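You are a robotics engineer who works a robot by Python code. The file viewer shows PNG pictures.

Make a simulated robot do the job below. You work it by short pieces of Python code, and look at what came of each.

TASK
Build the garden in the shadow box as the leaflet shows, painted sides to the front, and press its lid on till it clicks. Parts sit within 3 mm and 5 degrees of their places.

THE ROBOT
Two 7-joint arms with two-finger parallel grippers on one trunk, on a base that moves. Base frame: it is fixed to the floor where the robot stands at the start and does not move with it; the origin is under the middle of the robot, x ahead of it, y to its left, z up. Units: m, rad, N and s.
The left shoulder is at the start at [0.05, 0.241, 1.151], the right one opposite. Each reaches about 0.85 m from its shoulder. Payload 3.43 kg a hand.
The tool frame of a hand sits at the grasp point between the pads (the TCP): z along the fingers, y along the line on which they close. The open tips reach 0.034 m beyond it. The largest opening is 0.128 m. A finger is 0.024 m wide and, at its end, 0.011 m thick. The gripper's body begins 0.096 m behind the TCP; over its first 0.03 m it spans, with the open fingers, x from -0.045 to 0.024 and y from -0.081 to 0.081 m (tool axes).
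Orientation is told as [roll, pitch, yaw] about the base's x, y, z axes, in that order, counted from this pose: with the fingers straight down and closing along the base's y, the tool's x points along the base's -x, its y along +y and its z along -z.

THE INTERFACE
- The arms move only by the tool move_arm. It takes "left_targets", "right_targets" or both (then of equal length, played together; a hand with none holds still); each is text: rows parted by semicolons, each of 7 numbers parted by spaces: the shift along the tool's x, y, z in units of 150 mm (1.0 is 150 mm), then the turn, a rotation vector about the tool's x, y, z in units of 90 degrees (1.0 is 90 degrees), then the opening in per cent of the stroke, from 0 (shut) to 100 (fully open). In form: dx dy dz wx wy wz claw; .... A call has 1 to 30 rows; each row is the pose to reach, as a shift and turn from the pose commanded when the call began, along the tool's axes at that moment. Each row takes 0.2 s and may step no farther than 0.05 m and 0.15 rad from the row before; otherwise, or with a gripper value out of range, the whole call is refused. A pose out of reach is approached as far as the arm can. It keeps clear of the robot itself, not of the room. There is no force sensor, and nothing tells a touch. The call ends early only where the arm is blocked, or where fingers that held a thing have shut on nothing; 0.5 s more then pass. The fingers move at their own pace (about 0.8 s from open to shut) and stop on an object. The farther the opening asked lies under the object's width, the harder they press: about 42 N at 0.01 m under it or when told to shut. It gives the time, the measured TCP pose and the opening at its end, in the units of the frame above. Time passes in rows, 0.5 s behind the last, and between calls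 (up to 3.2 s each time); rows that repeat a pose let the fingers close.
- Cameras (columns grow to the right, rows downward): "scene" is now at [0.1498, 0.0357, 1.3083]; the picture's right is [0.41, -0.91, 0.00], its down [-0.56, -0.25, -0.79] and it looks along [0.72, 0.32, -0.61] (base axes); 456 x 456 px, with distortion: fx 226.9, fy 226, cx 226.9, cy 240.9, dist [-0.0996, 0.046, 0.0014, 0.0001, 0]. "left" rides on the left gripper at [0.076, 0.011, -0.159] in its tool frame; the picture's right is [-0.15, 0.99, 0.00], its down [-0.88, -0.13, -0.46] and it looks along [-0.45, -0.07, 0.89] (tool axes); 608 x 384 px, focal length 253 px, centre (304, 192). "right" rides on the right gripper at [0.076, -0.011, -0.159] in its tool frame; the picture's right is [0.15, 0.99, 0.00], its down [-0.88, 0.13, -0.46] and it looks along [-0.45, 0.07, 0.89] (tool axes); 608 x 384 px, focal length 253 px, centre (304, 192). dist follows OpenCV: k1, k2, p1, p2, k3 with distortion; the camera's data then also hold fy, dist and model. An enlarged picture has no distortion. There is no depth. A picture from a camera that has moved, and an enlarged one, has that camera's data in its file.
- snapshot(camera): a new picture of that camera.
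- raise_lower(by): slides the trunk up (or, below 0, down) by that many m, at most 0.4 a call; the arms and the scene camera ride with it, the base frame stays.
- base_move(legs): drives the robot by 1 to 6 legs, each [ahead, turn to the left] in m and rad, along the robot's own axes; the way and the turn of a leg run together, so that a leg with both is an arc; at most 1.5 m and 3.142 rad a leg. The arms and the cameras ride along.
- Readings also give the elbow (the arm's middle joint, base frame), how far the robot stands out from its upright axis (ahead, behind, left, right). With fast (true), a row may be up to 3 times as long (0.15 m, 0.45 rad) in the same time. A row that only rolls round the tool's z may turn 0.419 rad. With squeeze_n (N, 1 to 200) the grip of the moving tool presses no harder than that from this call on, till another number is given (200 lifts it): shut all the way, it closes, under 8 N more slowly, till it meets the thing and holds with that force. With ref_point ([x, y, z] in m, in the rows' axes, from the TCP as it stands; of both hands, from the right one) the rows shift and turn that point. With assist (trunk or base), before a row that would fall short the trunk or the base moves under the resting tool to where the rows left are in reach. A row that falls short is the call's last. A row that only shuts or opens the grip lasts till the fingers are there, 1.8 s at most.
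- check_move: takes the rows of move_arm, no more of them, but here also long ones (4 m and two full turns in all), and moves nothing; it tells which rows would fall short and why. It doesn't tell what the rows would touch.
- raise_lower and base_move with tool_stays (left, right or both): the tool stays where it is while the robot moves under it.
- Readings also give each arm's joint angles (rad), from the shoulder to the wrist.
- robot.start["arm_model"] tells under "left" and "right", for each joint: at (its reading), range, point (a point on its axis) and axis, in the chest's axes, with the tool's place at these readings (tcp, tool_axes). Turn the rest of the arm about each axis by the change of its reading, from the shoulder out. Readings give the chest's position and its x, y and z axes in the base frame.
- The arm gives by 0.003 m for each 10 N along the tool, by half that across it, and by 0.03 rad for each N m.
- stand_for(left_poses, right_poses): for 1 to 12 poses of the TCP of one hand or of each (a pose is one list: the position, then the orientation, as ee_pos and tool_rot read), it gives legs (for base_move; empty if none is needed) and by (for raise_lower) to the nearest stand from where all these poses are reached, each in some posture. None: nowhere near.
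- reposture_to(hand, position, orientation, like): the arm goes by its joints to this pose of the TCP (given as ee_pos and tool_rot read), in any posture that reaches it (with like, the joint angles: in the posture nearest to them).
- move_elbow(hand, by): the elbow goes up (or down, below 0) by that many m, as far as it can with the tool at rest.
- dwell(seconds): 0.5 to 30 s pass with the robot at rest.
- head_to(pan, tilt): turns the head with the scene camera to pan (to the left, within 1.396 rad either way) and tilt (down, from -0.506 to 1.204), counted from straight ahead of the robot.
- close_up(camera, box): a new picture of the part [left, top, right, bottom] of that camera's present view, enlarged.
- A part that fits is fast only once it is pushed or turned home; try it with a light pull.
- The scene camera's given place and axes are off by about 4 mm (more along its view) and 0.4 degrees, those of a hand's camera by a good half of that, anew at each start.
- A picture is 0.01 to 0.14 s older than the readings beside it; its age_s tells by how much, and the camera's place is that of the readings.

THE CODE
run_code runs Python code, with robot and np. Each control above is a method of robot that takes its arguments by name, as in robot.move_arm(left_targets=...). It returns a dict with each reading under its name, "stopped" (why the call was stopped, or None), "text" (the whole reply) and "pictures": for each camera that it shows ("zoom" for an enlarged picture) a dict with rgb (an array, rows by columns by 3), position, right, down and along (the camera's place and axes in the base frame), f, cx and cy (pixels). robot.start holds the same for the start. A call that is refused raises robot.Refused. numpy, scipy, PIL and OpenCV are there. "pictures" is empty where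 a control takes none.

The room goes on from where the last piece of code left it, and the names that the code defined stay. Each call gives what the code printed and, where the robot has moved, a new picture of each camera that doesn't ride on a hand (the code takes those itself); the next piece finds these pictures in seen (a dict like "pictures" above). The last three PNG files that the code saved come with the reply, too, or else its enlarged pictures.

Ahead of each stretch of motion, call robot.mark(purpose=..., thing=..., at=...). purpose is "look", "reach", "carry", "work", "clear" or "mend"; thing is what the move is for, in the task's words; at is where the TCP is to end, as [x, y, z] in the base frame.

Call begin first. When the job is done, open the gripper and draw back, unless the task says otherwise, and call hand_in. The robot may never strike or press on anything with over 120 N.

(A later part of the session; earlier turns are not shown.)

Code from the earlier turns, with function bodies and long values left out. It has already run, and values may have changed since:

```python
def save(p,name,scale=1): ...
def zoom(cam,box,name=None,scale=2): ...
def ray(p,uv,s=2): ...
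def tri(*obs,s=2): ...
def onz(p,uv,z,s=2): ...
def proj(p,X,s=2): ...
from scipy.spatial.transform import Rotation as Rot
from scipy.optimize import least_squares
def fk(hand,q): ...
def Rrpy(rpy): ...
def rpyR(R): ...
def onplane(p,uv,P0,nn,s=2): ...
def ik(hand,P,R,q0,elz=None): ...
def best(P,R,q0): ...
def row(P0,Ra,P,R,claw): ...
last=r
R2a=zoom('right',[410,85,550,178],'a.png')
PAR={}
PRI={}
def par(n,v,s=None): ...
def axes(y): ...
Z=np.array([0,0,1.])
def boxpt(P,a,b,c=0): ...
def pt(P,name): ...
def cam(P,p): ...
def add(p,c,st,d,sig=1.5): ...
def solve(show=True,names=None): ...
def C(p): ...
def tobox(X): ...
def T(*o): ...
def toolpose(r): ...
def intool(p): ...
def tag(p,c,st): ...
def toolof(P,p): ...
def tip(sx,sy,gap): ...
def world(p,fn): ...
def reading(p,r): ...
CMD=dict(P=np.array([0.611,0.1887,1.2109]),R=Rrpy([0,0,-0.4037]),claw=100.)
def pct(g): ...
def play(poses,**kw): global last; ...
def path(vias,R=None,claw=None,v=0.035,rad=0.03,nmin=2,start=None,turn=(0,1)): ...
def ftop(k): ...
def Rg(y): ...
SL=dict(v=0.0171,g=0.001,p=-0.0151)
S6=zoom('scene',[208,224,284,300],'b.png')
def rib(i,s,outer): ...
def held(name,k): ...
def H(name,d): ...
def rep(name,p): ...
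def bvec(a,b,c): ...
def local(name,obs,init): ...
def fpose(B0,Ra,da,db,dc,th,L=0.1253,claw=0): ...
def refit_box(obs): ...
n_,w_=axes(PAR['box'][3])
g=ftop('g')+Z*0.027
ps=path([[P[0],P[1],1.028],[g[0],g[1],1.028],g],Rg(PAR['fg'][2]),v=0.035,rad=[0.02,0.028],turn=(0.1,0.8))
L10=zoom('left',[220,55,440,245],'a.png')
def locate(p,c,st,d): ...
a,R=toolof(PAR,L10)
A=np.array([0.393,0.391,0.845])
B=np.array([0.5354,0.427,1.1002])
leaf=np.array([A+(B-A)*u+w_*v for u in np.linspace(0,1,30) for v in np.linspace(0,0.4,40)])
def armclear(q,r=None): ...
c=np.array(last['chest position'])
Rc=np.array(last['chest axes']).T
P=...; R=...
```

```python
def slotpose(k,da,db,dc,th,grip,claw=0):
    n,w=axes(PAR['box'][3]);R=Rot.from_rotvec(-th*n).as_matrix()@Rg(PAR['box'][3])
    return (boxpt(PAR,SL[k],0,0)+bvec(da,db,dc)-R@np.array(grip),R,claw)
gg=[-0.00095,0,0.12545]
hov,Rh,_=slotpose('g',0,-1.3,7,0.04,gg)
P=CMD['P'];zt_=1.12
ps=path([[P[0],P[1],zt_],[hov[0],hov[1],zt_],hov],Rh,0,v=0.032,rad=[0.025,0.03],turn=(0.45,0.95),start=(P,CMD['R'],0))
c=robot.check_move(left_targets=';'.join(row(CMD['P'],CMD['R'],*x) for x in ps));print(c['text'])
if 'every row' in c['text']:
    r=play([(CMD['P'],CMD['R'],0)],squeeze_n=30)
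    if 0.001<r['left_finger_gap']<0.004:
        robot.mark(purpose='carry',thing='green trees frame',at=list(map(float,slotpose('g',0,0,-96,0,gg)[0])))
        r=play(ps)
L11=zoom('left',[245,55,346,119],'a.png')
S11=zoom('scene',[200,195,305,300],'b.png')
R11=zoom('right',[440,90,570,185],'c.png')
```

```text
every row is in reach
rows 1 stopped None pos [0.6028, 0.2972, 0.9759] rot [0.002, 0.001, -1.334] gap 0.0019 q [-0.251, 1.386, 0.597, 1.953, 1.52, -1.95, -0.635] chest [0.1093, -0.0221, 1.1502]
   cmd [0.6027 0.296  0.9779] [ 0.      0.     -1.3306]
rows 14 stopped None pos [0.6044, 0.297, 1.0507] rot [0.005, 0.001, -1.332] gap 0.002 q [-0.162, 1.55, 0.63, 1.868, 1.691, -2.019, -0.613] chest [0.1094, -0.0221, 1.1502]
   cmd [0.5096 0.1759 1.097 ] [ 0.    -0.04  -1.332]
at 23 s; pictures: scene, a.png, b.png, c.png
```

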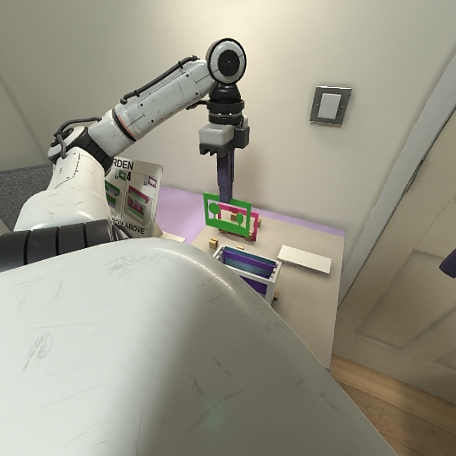

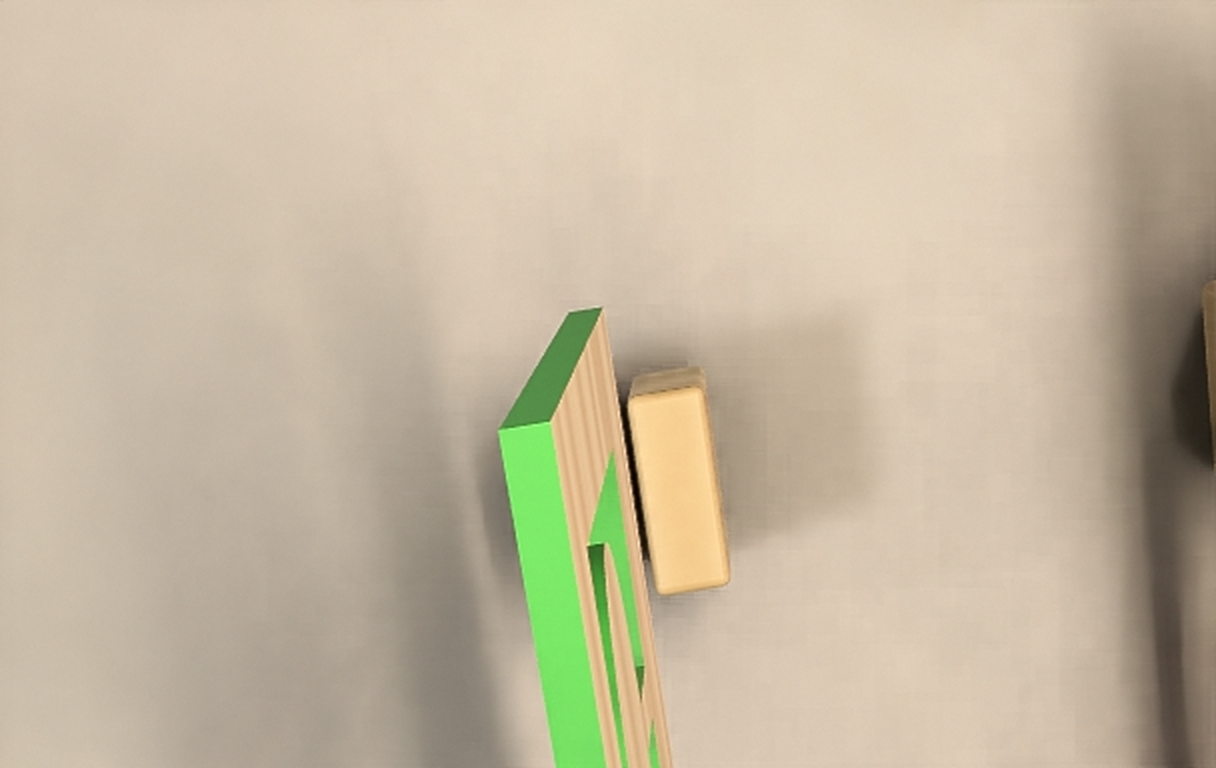

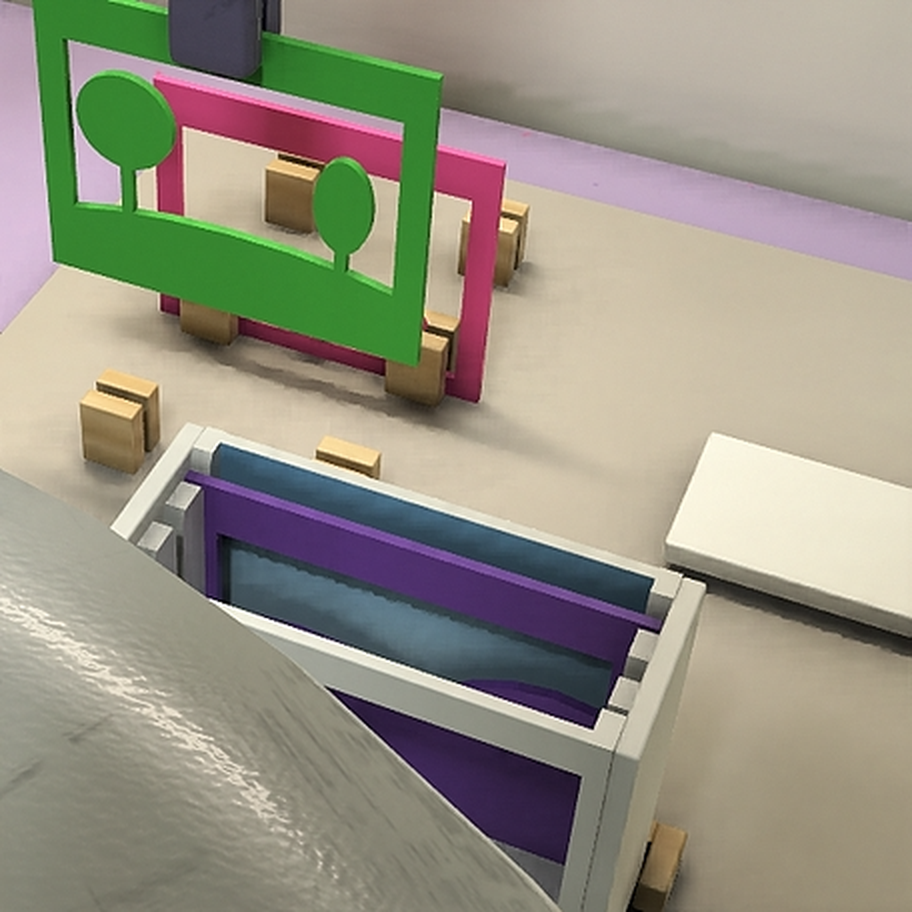

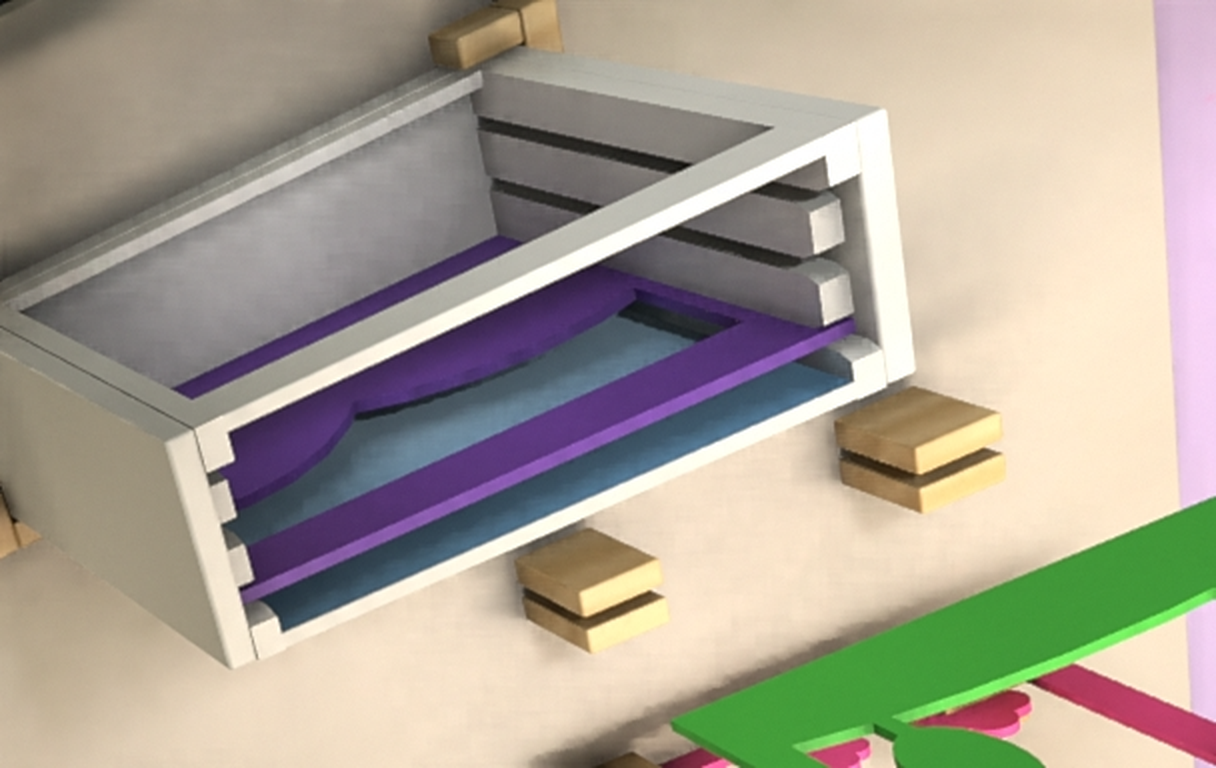

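```python
print(r['text']);print(r.keys())
for i,x in enumerate(ps): print(i+1,x[0],rpyR(x[1]))
```

```text
time_s: 22.8
left_ee_pos: [0.6044, 0.297, 1.0507]
left_tool_rot: [0.005, 0.001, -1.332]
left_finger_gap: 0.002
left_joint angles: [-0.162, 1.55, 0.63, 1.868, 1.691, -2.019, -0.613]
left_elbow: [0.3895, 0.4576, 1.1527]
left hand out of reach, approached as far as the arm can: row 5 (row 5: joint 6 at its end (1 is at the shoulder); short by 0.017 m and 0.0 rad)
right_ee_pos: [0.3948, -0.1266, 1.2148]
right_tool_rot: [0.001, -0.001, -0.405]
right_finger_gap: 0.1281
right_joint angles: [2.094, 0.091, -1.141, 1.52, -1.016, 2.011, -1.468]
right_elbow: [0.2986, -0.3764, 1.3111]
left joints allow a turn about the tool's z of: [2.269, -3.491]
trunk travel left (down, up): [-0.322, 0.079]
robot x, y, heading: [0.1104, -0.0212, -0.402]
stands out: [0.395, 0.28, 0.607, 0.314]
chest position: [0.1094, -0.0221, 1.1502]
chest axes: [[0.9196, -0.3929, 0.0], [0.3929, 0.9196, 0.0], [0.0, 0.0, 1.0]]
head pan, tilt: [1.082, 0.719]
dict_keys(['stopped', 'text', 'time_s', 'left_ee_pos', 'left_tool_rot', 'left_finger_gap', 'left_joint angles', 'left_elbow', 'left hand out of reach, approached as far as the arm can', 'right_ee_pos', 'right_tool_rot', 'right_finger_gap', 'right_joint angles', 'right_elbow', "left joints allow a turn about the tool's z of", 'trunk travel left (down, up)', 'robot x, y, heading', 'stands out', 'chest position', 'chest axes', 'head pan, tilt', 'pictures'])
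1 [0.6027 0.296  0.9822] [ 0.      0.     -1.3306]
2 [0.6027 0.296  0.9944] [ 0.      0.     -1.3306]
3 [0.6027 0.296  1.0131] [ 0.      0.     -1.3306]
4 [0.6027 0.296  1.037 ] [ 0.      0.     -1.3306]
5 [0.6027 0.296  1.0649] [ 0.      0.     -1.3306]
6 [0.6027 0.296  1.0953] [ 0.      0.     -1.3306]
7 [0.5925 0.2829 1.1191] [-0.     -0.004  -1.3307]
8 [0.5731 0.2579 1.12  ] [-0.     -0.0125 -1.331 ]
9 [0.5545 0.2338 1.12  ] [-0.     -0.0207 -1.3313]
10 [0.5374 0.2118 1.12  ] [-0.     -0.0281 -1.3316]
11 [0.5228 0.1929 1.1195] [-0.     -0.0346 -1.3318]
12 [0.5125 0.1796 1.1123] [-0.     -0.0396 -1.332 ]
13 [0.5097 0.176  1.1013] [ 0.    -0.04  -1.332]
14 [0.5096 0.1759 1.097 ] [ 0.    -0.04  -1.332]
at 23 s; pictures: none, as the robot has not moved
```

```python
_play=play
def play(poses,**kw):
    r=_play(poses,**kw)
    bad=[k for k in r if 'reach' in k or 'block' in k]
    print('   elbow',r['left_elbow'])
    if bad or r['stopped']:
        print(r['text']);raise RuntimeError('ended early')
    return r
robot.mark(purpose='mend',thing='green trees frame',at=[0.604,0.297,1.05])
r=robot.move_elbow(hand='left',by=0.15);last=r;print(r['text'])
CMD.update(P=np.array([0.603,0.2963,r['left_ee_pos'][2]]),R=Rg(PAR['fg'][2]),claw=0)
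P=CMD['P']
if np.linalg.norm(P-r['left_ee_pos'])<0.004 and r['left_joint angles'][5]>-1.7:
    ps=path([[P[0],P[1],zt_],[hov[0],hov[1],zt_],hov],Rh,0,v=0.035,rad=[0.025,0.03],turn=(0.3,0.95))
    robot.mark(purpose='carry',thing='green trees frame',at=list(map(float,slotpose('g',0,0,-96,0,gg)[0])))
    r=play(ps)
L11=zoom('left',[245,55,346,119],'a.png')
S11=zoom('scene',[200,195,305,300],'b.png')
R11=zoom('right',[440,90,570,185],'c.png')
```

```text
time_s: 23.2
left_ee_pos: [0.6044, 0.297, 1.0502]
left_tool_rot: [0.005, 0.001, -1.332]
left_finger_gap: 0.002
left_joint angles: [-0.164, 1.548, 0.63, 1.869, 1.691, -2.019, -0.613]
left_elbow: [0.3891, 0.4586, 1.1536]
left hand out of reach, approached as far as the arm can: row 1
right_ee_pos: [0.3947, -0.1265, 1.2149]
right_tool_rot: [0.001, -0.001, -0.405]
right_finger_gap: 0.1281
right_joint angles: [2.094, 0.091, -1.141, 1.52, -1.016, 2.009, -1.468]
right_elbow: [0.2986, -0.3764, 1.3111]
trunk travel left (down, up): [-0.322, 0.079]
robot x, y, heading: [0.1104, -0.0211, -0.402]
stands out: [0.395, 0.28, 0.607, 0.314]
chest position: [0.1093, -0.0221, 1.1502]
chest axes: [[0.9196, -0.3929, 0.0], [0.3929, 0.9196, 0.0], [0.0, 0.0, 1.0]]
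head pan, tilt: [1.082, 0.719]
at 23 s; pictures: scene, a.png, b.png, c.png
```

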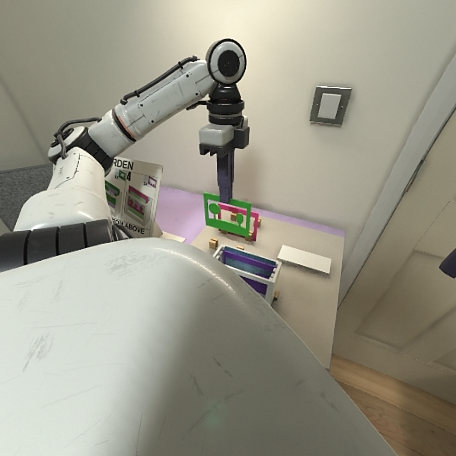

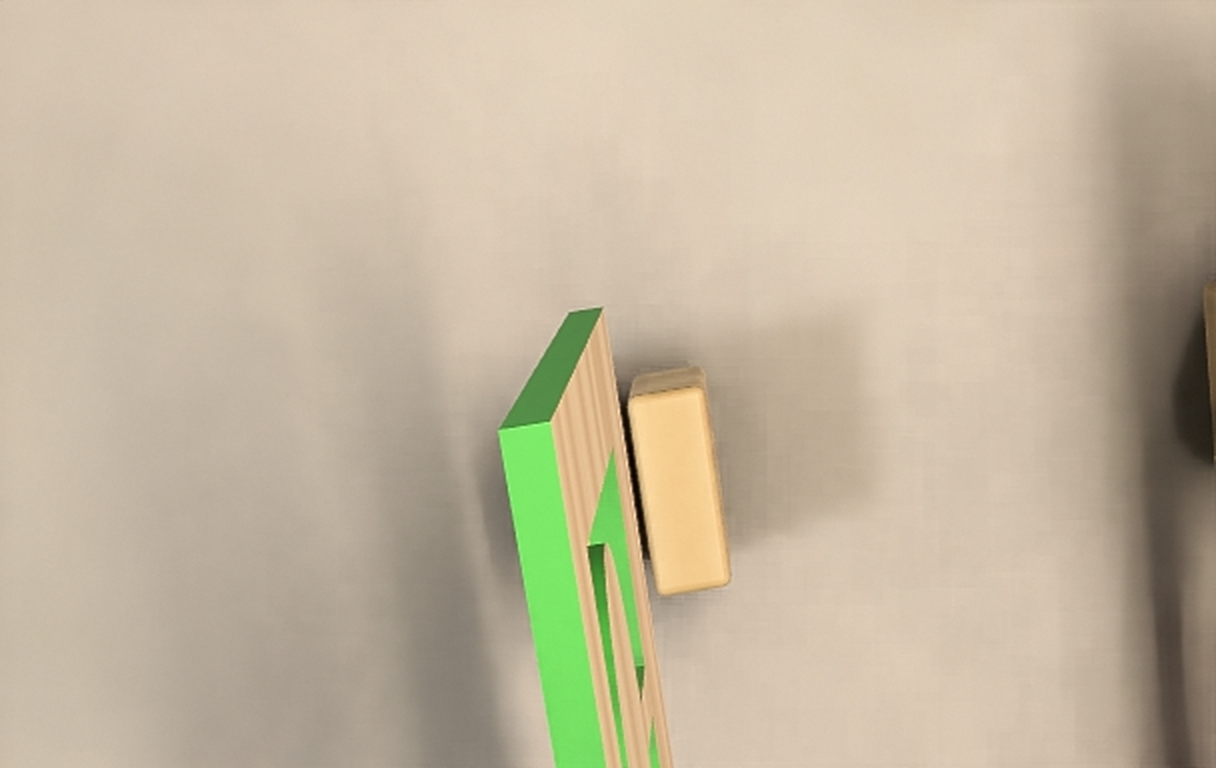

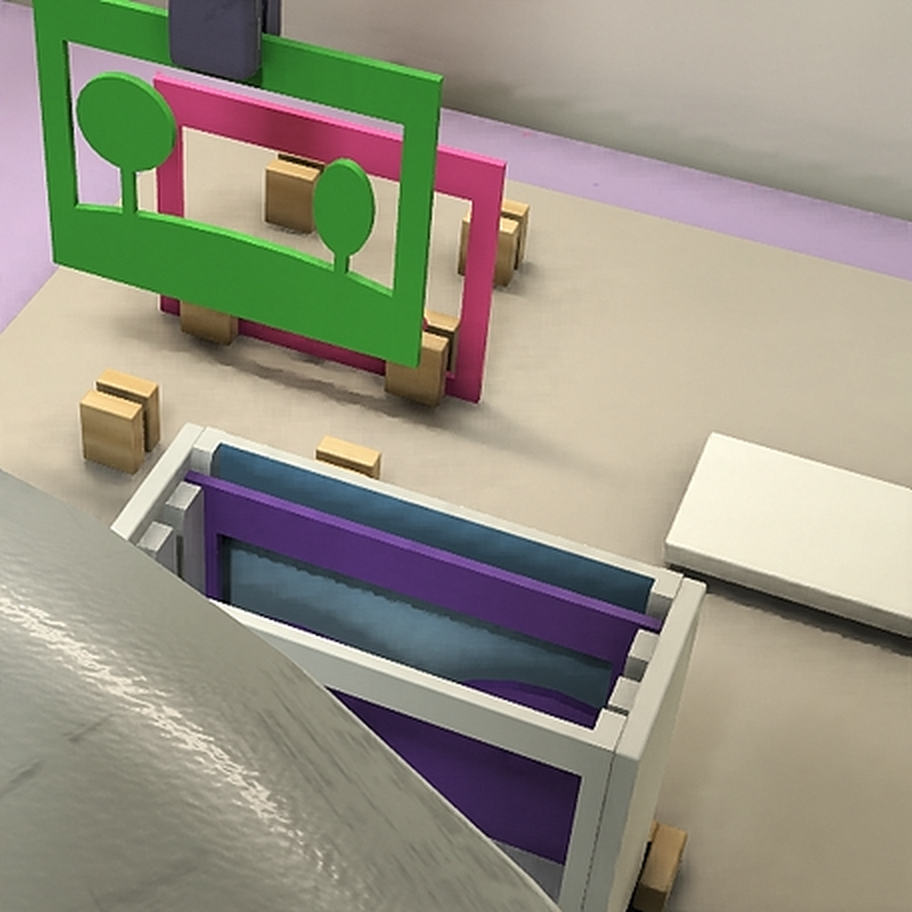

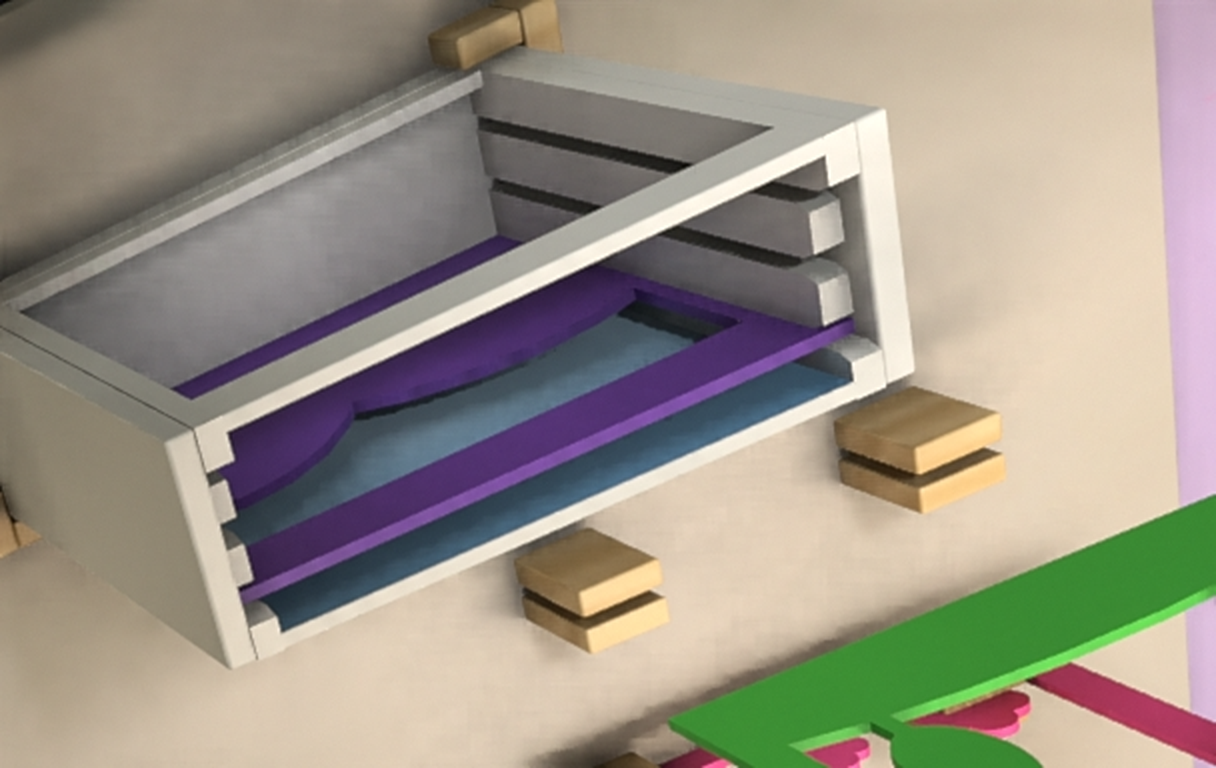

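```python
def posture(Pw,Rw,q2,q0=None):
    c=np.array(last['chest position']);Rc=np.array(last['chest axes']).T
    P=Rc.T@(np.array(Pw)-c);R=Rc.T@Rw
    def f(q):
        p,Rq,_=fk('left',q);return np.r_[(p-P)*100,Rot.from_matrix(Rq@R.T).as_rotvec()*30,(q[1]-q2)*10]
    s=least_squares(f,[-0.3,2.1,0.5,1.7,2.1,-1.5,-0.6] if q0 is None else q0);return s.x
def jpath(qa,qb):
    c=np.array(last['chest position']);Rc=np.array(last['chest axes']).T
    for t in np.linspace(0,1,7):
        q=np.array(qa)*(1-t)+qb*t;p,R,_=fk('left',q);print('  ',Rc@p+c,rpyR(Rc@R).round(3),armclear(q))
up=np.array([0.59,0.28,1.125])
for q2 in (2.1,2.25):
    qb=posture(up,Rg(0.24),q2);print(qb.round(2));jpath(last['left_joint angles'],qb)
```

```text
[ 0.25  2.1   0.01  1.79  2.14 -1.72 -0.73]
   [0.6033 0.2961 1.0492] [ 0.004 -0.001 -1.333] (array([0.387, 0.459, 1.152]), np.float64(0.125))
   [0.6045 0.2839 1.0619] [-0.     0.008 -1.381] (array([0.39 , 0.456, 1.18 ]), np.float64(0.143))
   [0.6037 0.2758 1.0743] [-0.005  0.016 -1.409] (array([0.388, 0.452, 1.208]), np.float64(0.163))
   [0.6015 0.2717 1.0865] [-0.01   0.021 -1.417] (array([0.381, 0.449, 1.235]), np.float64(0.186))
   [0.5983 0.2712 1.0988] [-0.011  0.022 -1.406] (array([0.371, 0.444, 1.261]), np.float64(0.209))
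   [0.5944 0.2741 1.1116] [-0.009  0.015 -1.377] (array([0.356, 0.439, 1.285]), np.float64(0.232))
   [0.59  0.28  1.125] [ 0.     0.    -1.331] (array([0.337, 0.434, 1.307]), np.float64(0.254))
[ 0.24  2.25 -0.1   1.79  2.25 -1.59 -0.82]
   [0.6033 0.2961 1.0492] [ 0.004 -0.001 -1.333] (array([0.387, 0.459, 1.152]), np.float64(0.125))
   [0.6046 0.28   1.0617] [-0.006  0.013 -1.404] (array([0.39 , 0.455, 1.187]), np.float64(0.147))
   [0.6031 0.2698 1.0732] [-0.018  0.025 -1.445] (array([0.388, 0.449, 1.222]), np.float64(0.172))
   [0.6003 0.2651 1.0846] [-0.027  0.033 -1.457] (array([0.379, 0.442, 1.256]), np.float64(0.2))
   [0.5968 0.2655 1.0966] [-0.03   0.032 -1.44 ] (array([0.365, 0.434, 1.288]), np.float64(0.227))
   [0.5933 0.2706 1.1098] [-0.022  0.022 -1.397] (array([0.345, 0.424, 1.317]), np.float64(0.253))
   [0.59  0.28  1.125] [ 0.     0.    -1.331] (array([0.321, 0.413, 1.343]), np.float64(0.275))
at 23 s; pictures: none, as the robot has not moved
```

```python
robot.mark(purpose='carry',thing='green trees frame',at=list(map(float,slotpose('g',0,0,-96,0,gg)[0])))
r=robot.reposture_to(hand='left',position=list(map(float,up)),orientation=list(map(float,rpyR(Rg(0.24)))),like=list(map(float,qb)));last=r;print(r['text'])
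CMD.update(P=up.copy(),R=Rg(0.24),claw=0)
if np.linalg.norm(up-r['left_ee_pos'])<0.004 and r['left_joint angles'][5]>-1.75:
    r=play(path([[hov[0],hov[1],1.122],hov],Rh,0,v=0.035,rad=0.03,turn=(0,0.95)))
L11=zoom('left',[245,55,346,119],'a.png')
S11=zoom('scene',[200,195,305,300],'b.png')
R11=zoom('right',[440,90,570,185],'c.png')
```

```text
time_s: 25.7
left_ee_pos: [0.591, 0.2802, 1.1255]
left_tool_rot: [-0.004, 0.001, -1.331]
left_finger_gap: 0.002
left_joint angles: [0.237, 2.208, -0.068, 1.789, 2.22, -1.627, -0.792]
left_elbow: [0.325, 0.4203, 1.3328]
right_ee_pos: [0.3947, -0.1265, 1.2149]
right_tool_rot: [0.001, -0.001, -0.405]
right_finger_gap: 0.1281
right_joint angles: [2.094, 0.091, -1.141, 1.52, -1.016, 2.009, -1.468]
right_elbow: [0.2986, -0.3764, 1.3111]
trunk travel left (down, up): [-0.322, 0.079]
robot x, y, heading: [0.1104, -0.0212, -0.402]
stands out: [0.39, 0.28, 0.559, 0.314]
chest position: [0.1093, -0.022, 1.1504]
chest axes: [[0.9196, -0.3929, 0.0001], [0.3929, 0.9196, 0.0], [-0.0001, 0.0001, 1.0]]
head pan, tilt: [1.082, 0.719]
rows 7 stopped None pos [0.5108, 0.1756, 1.0966] rot [0.0, -0.045, -1.328] gap 0.002 q [0.276, 2.274, 0.058, 2.185, 2.354, -1.429, -0.435] chest [0.1094, -0.022, 1.1502]
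   cmd [0.5096 0.1759 1.097 ] [ 0.    -0.04  -1.332]
   elbow [0.3107, 0.4122, 1.35]
at 28 s; pictures: scene, a.png, b.png, c.png
```

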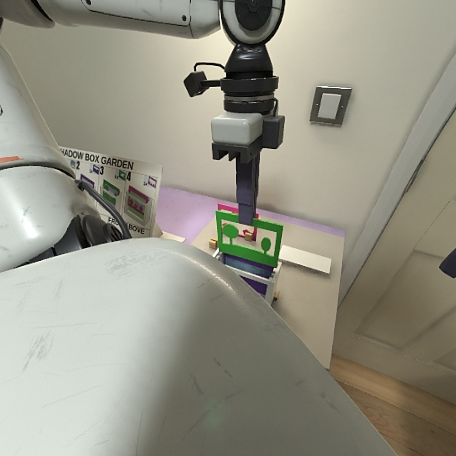

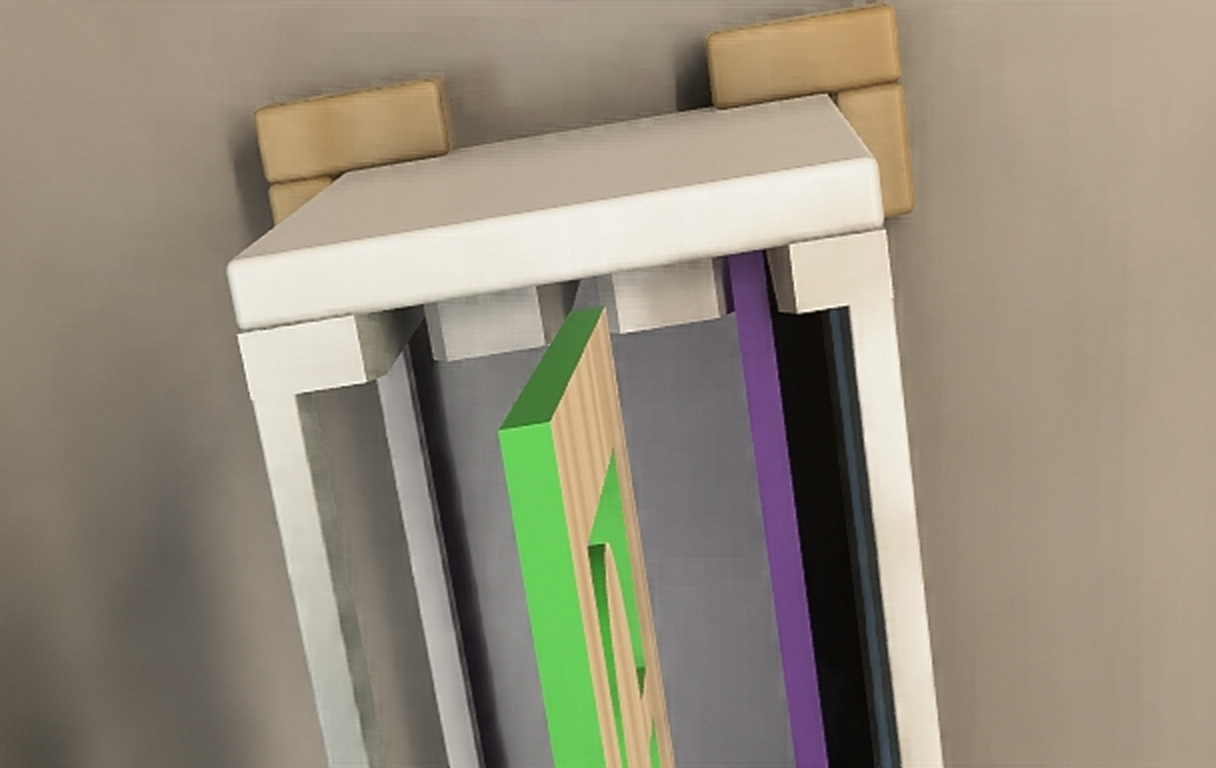

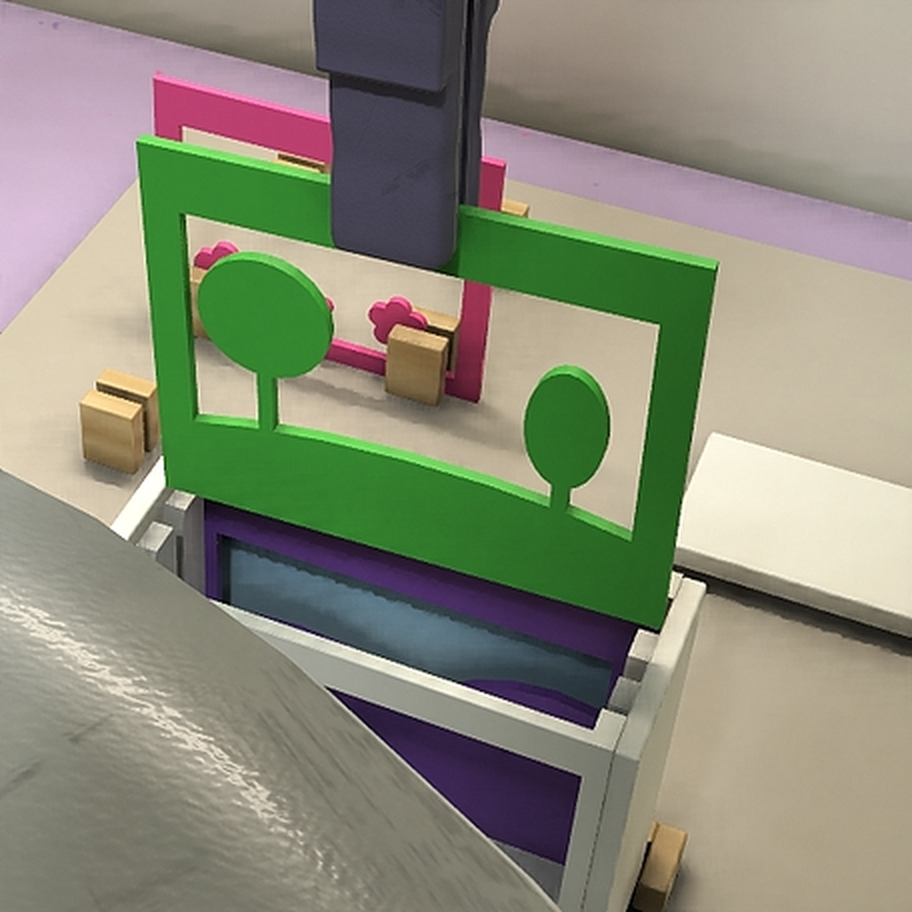

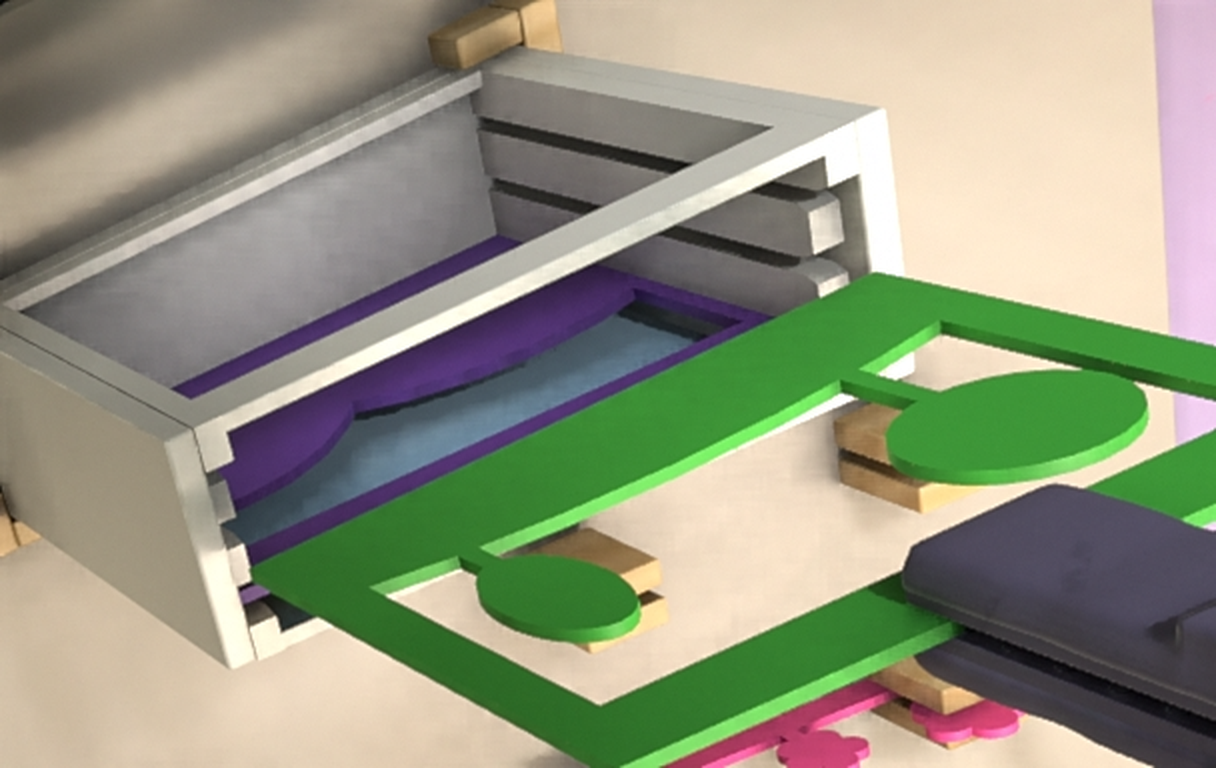

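```python
SBOX={'b:BR':(706,585),'b:FR':(638,762),'b:iFR':(593,729),'l:BL':(712,432),'p:TLf':(154,80),'p:BRf':(480,403)}
RBOX={'b:FR':(165,442),'b:BR':(230,670),'b:FL':(886,108),'b:iFR':(227,432),'b:iFL':(824,157),rib(0,-1,0):(234,460),rib(0,-1,1):(206,472),rib(0,1,0):(829,185),rib(0,1,1):(860,173)}
local('hg',[(L11,'left','L11',{'TLf':(499,430),'TLb':(551,421),'BLf':(572,311),'BLb':(605,306),'b:FL':(225,262),'b:BL':(877,155),'b:iFL':(295,393),'b:iBL':(849,305),rib(0,1,1):(355,315),rib(0,1,0):(366,382),rib(1,1,1):(789,245),rib(1,1,0):(796,313)}),
 (S11,'scene','S11',{**SBOX,'TLf':(136,142),'TRf':(717,270),'BLf':(166,486),'BRf':(663,631)}),(R11,'right','R11',{**RBOX,'BLf':(873,271),'BRf':(251,569)})],[0.001,0,0.007,-0.045,0,0])
rep('hg',L11)
```

```text
hg [  2.5936  -1.5407   6.7762 -43.4502  -1.6092   4.8343] max res 2.2
BLf [ 0.8 60.4  4.1]
BLb [ 3.8 60.4  4.1]
BRf [  1.4 -63.5   9.5]
BRb [  4.4 -63.5   9.5]
TLf [  0.6  64.7 103.7]
TRf [  1.2 -59.2 109.1]
tool [  2.3   5.  131.9] [ 0.0005 -0.0437 -1.3287] cmd [  1.    4.7 132.3] [ 0.    -0.04  -1.332]
at 28 s; pictures: none, as the robot has not moved
```

```python
def sp(k,da,db,dc,th,grip,dy=0,claw=0):
    P,R,c=slotpose(k,da,db,dc,th,grip,claw);return (P,Rot.from_rotvec(dy*Z).as_matrix()@R,c)
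seq=[(-1.1,4,.04),(-1.0,0.4,.04),(1.3,-0.5,.04),(1.3,-2.2,.025),(1.0,-3.9,.008),(0.4,-6.2,0),(0.3,-9,0)]
r=play([sp('g',-1.2,b,c,t,gg,-0.003) for b,c,t in seq])
L12=zoom('left',[245,55,346,119],'a.png')
S12=zoom('scene',[200,195,305,300],'b.png')
R12=zoom('right',[440,90,570,185],'c.png')
```

```text
rows 7 stopped None pos [0.51, 0.1728, 1.0813] rot [0.001, -0.003, -1.337] gap 0.002 q [0.206, 2.246, 0.106, 2.217, 2.302, -1.428, -0.377] chest [0.1094, -0.022, 1.1499]
   cmd [0.5093 0.1723 1.0811] [ 0.     0.    -1.335]
   elbow [0.3255, 0.41, 1.344]
at 29 s; pictures: scene, a.png, b.png, c.png
```

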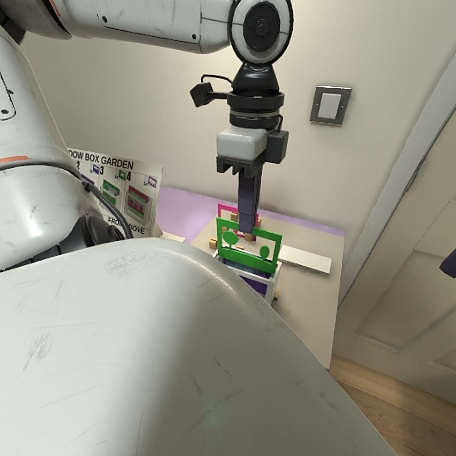

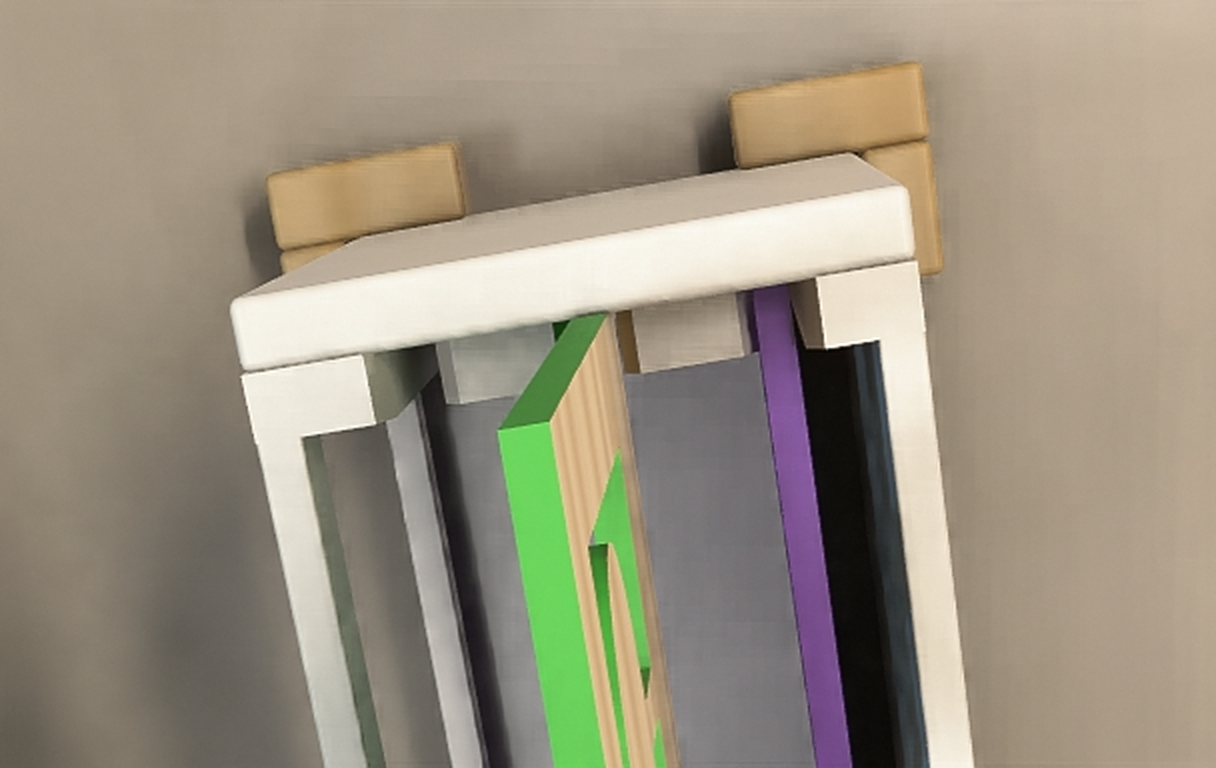

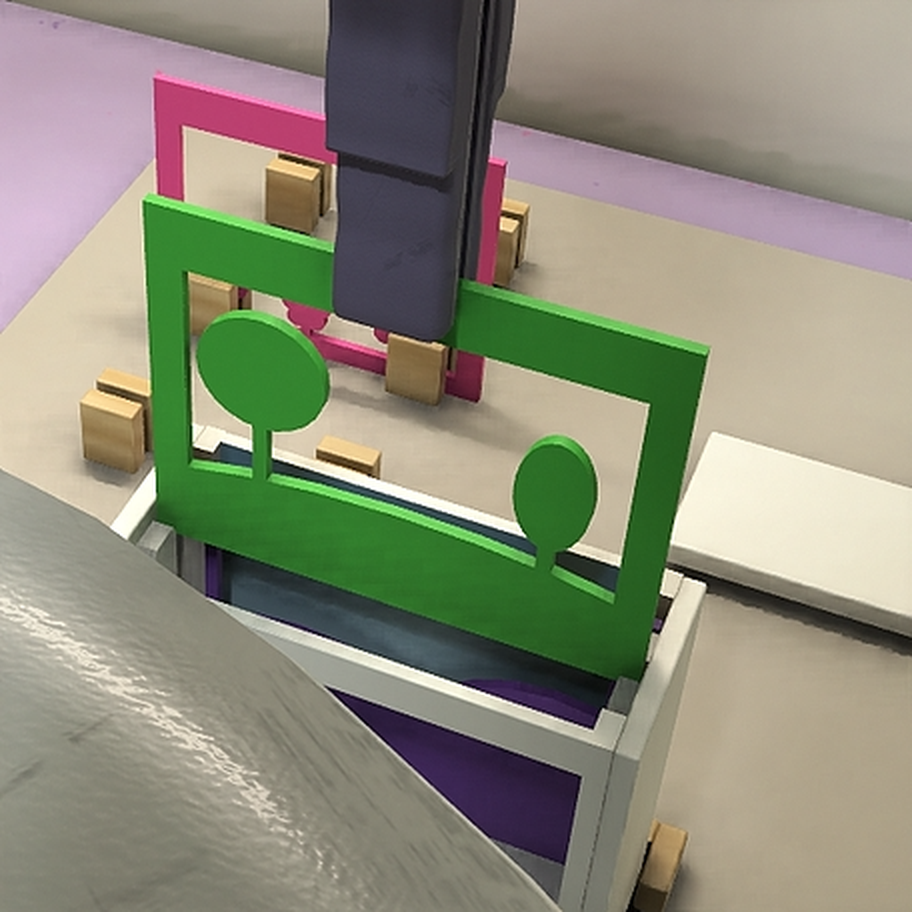

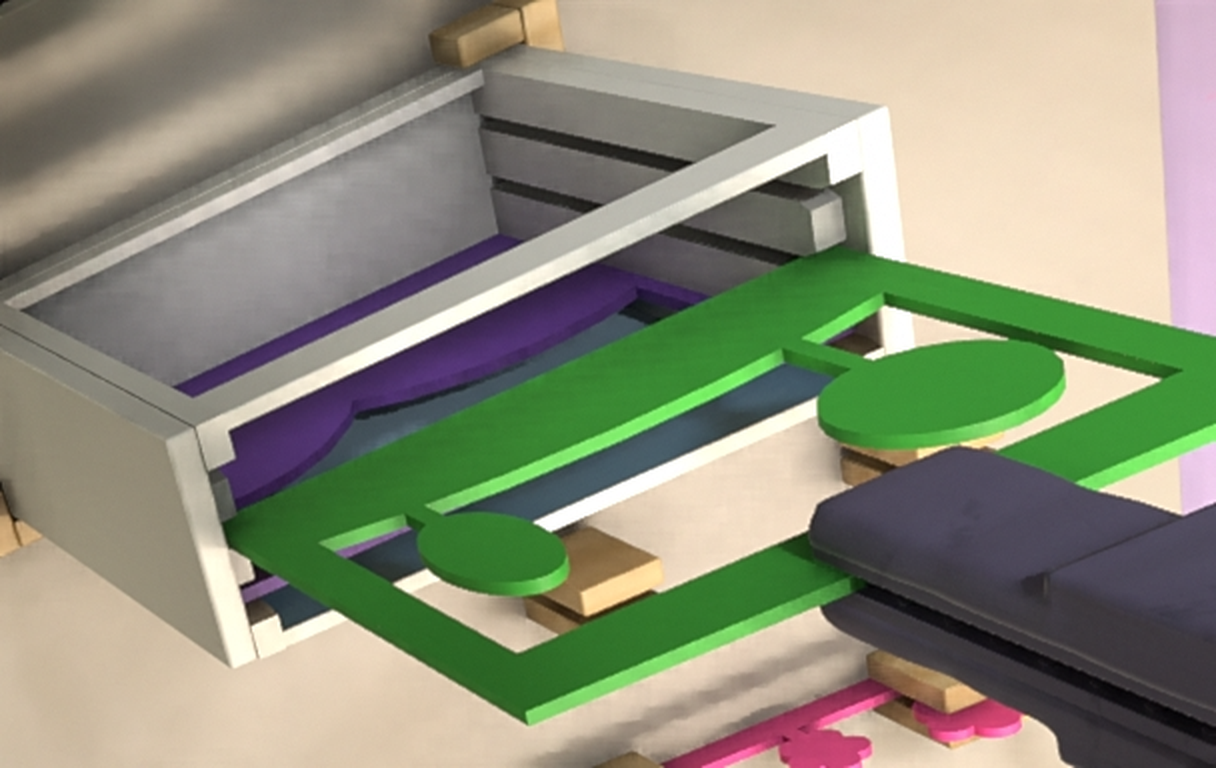

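```python
e=sp('g',-0.7,-0.2,-96,-0.002,gg,0)
r=play(path([e[0]],e[1],v=0.017,turn=(0,0.25)))
err=np.array(r['left_ee_pos'])-CMD['P'];print(err)
L13=zoom('left',[225,45,366,135],'c.png')
if abs(err[2])<0.0025:
    robot.mark(purpose='clear',thing='green trees frame',at=list(map(float,CMD['P'])))
    r=play([(CMD['P'],CMD['R'],pct(0.015))])
S13=zoom('scene',[208,224,284,300],'b.png')
R13=zoom('right',[410,85,550,178],'a.png')
```

```text
rows 8 stopped None pos [0.5106, 0.1713, 0.9921] rot [-0.002, 0.002, -1.331] gap 0.002 q [0.066, 2.19, -0.016, 2.351, 2.077, -1.194, -0.272] chest [0.1094, -0.0221, 1.1501]
   cmd [0.5099 0.1716 0.9941] [ 0.     0.002 -1.332]
   elbow [0.3595, 0.4083, 1.3319]
[ 0.0007 -0.0003 -0.002 ]
rows 1 stopped None pos [0.5106, 0.1713, 0.9925] rot [-0.002, 0.0, -1.331] gap 0.0153 q [0.068, 2.19, -0.016, 2.349, 2.079, -1.194, -0.272] chest [0.1093, -0.0221, 1.1502]
   cmd [0.5099 0.1716 0.9941] [ 0.     0.002 -1.332]
   elbow [0.3595, 0.4083, 1.3319]
at 32 s; pictures: scene, c.png, b.png, a.png
```

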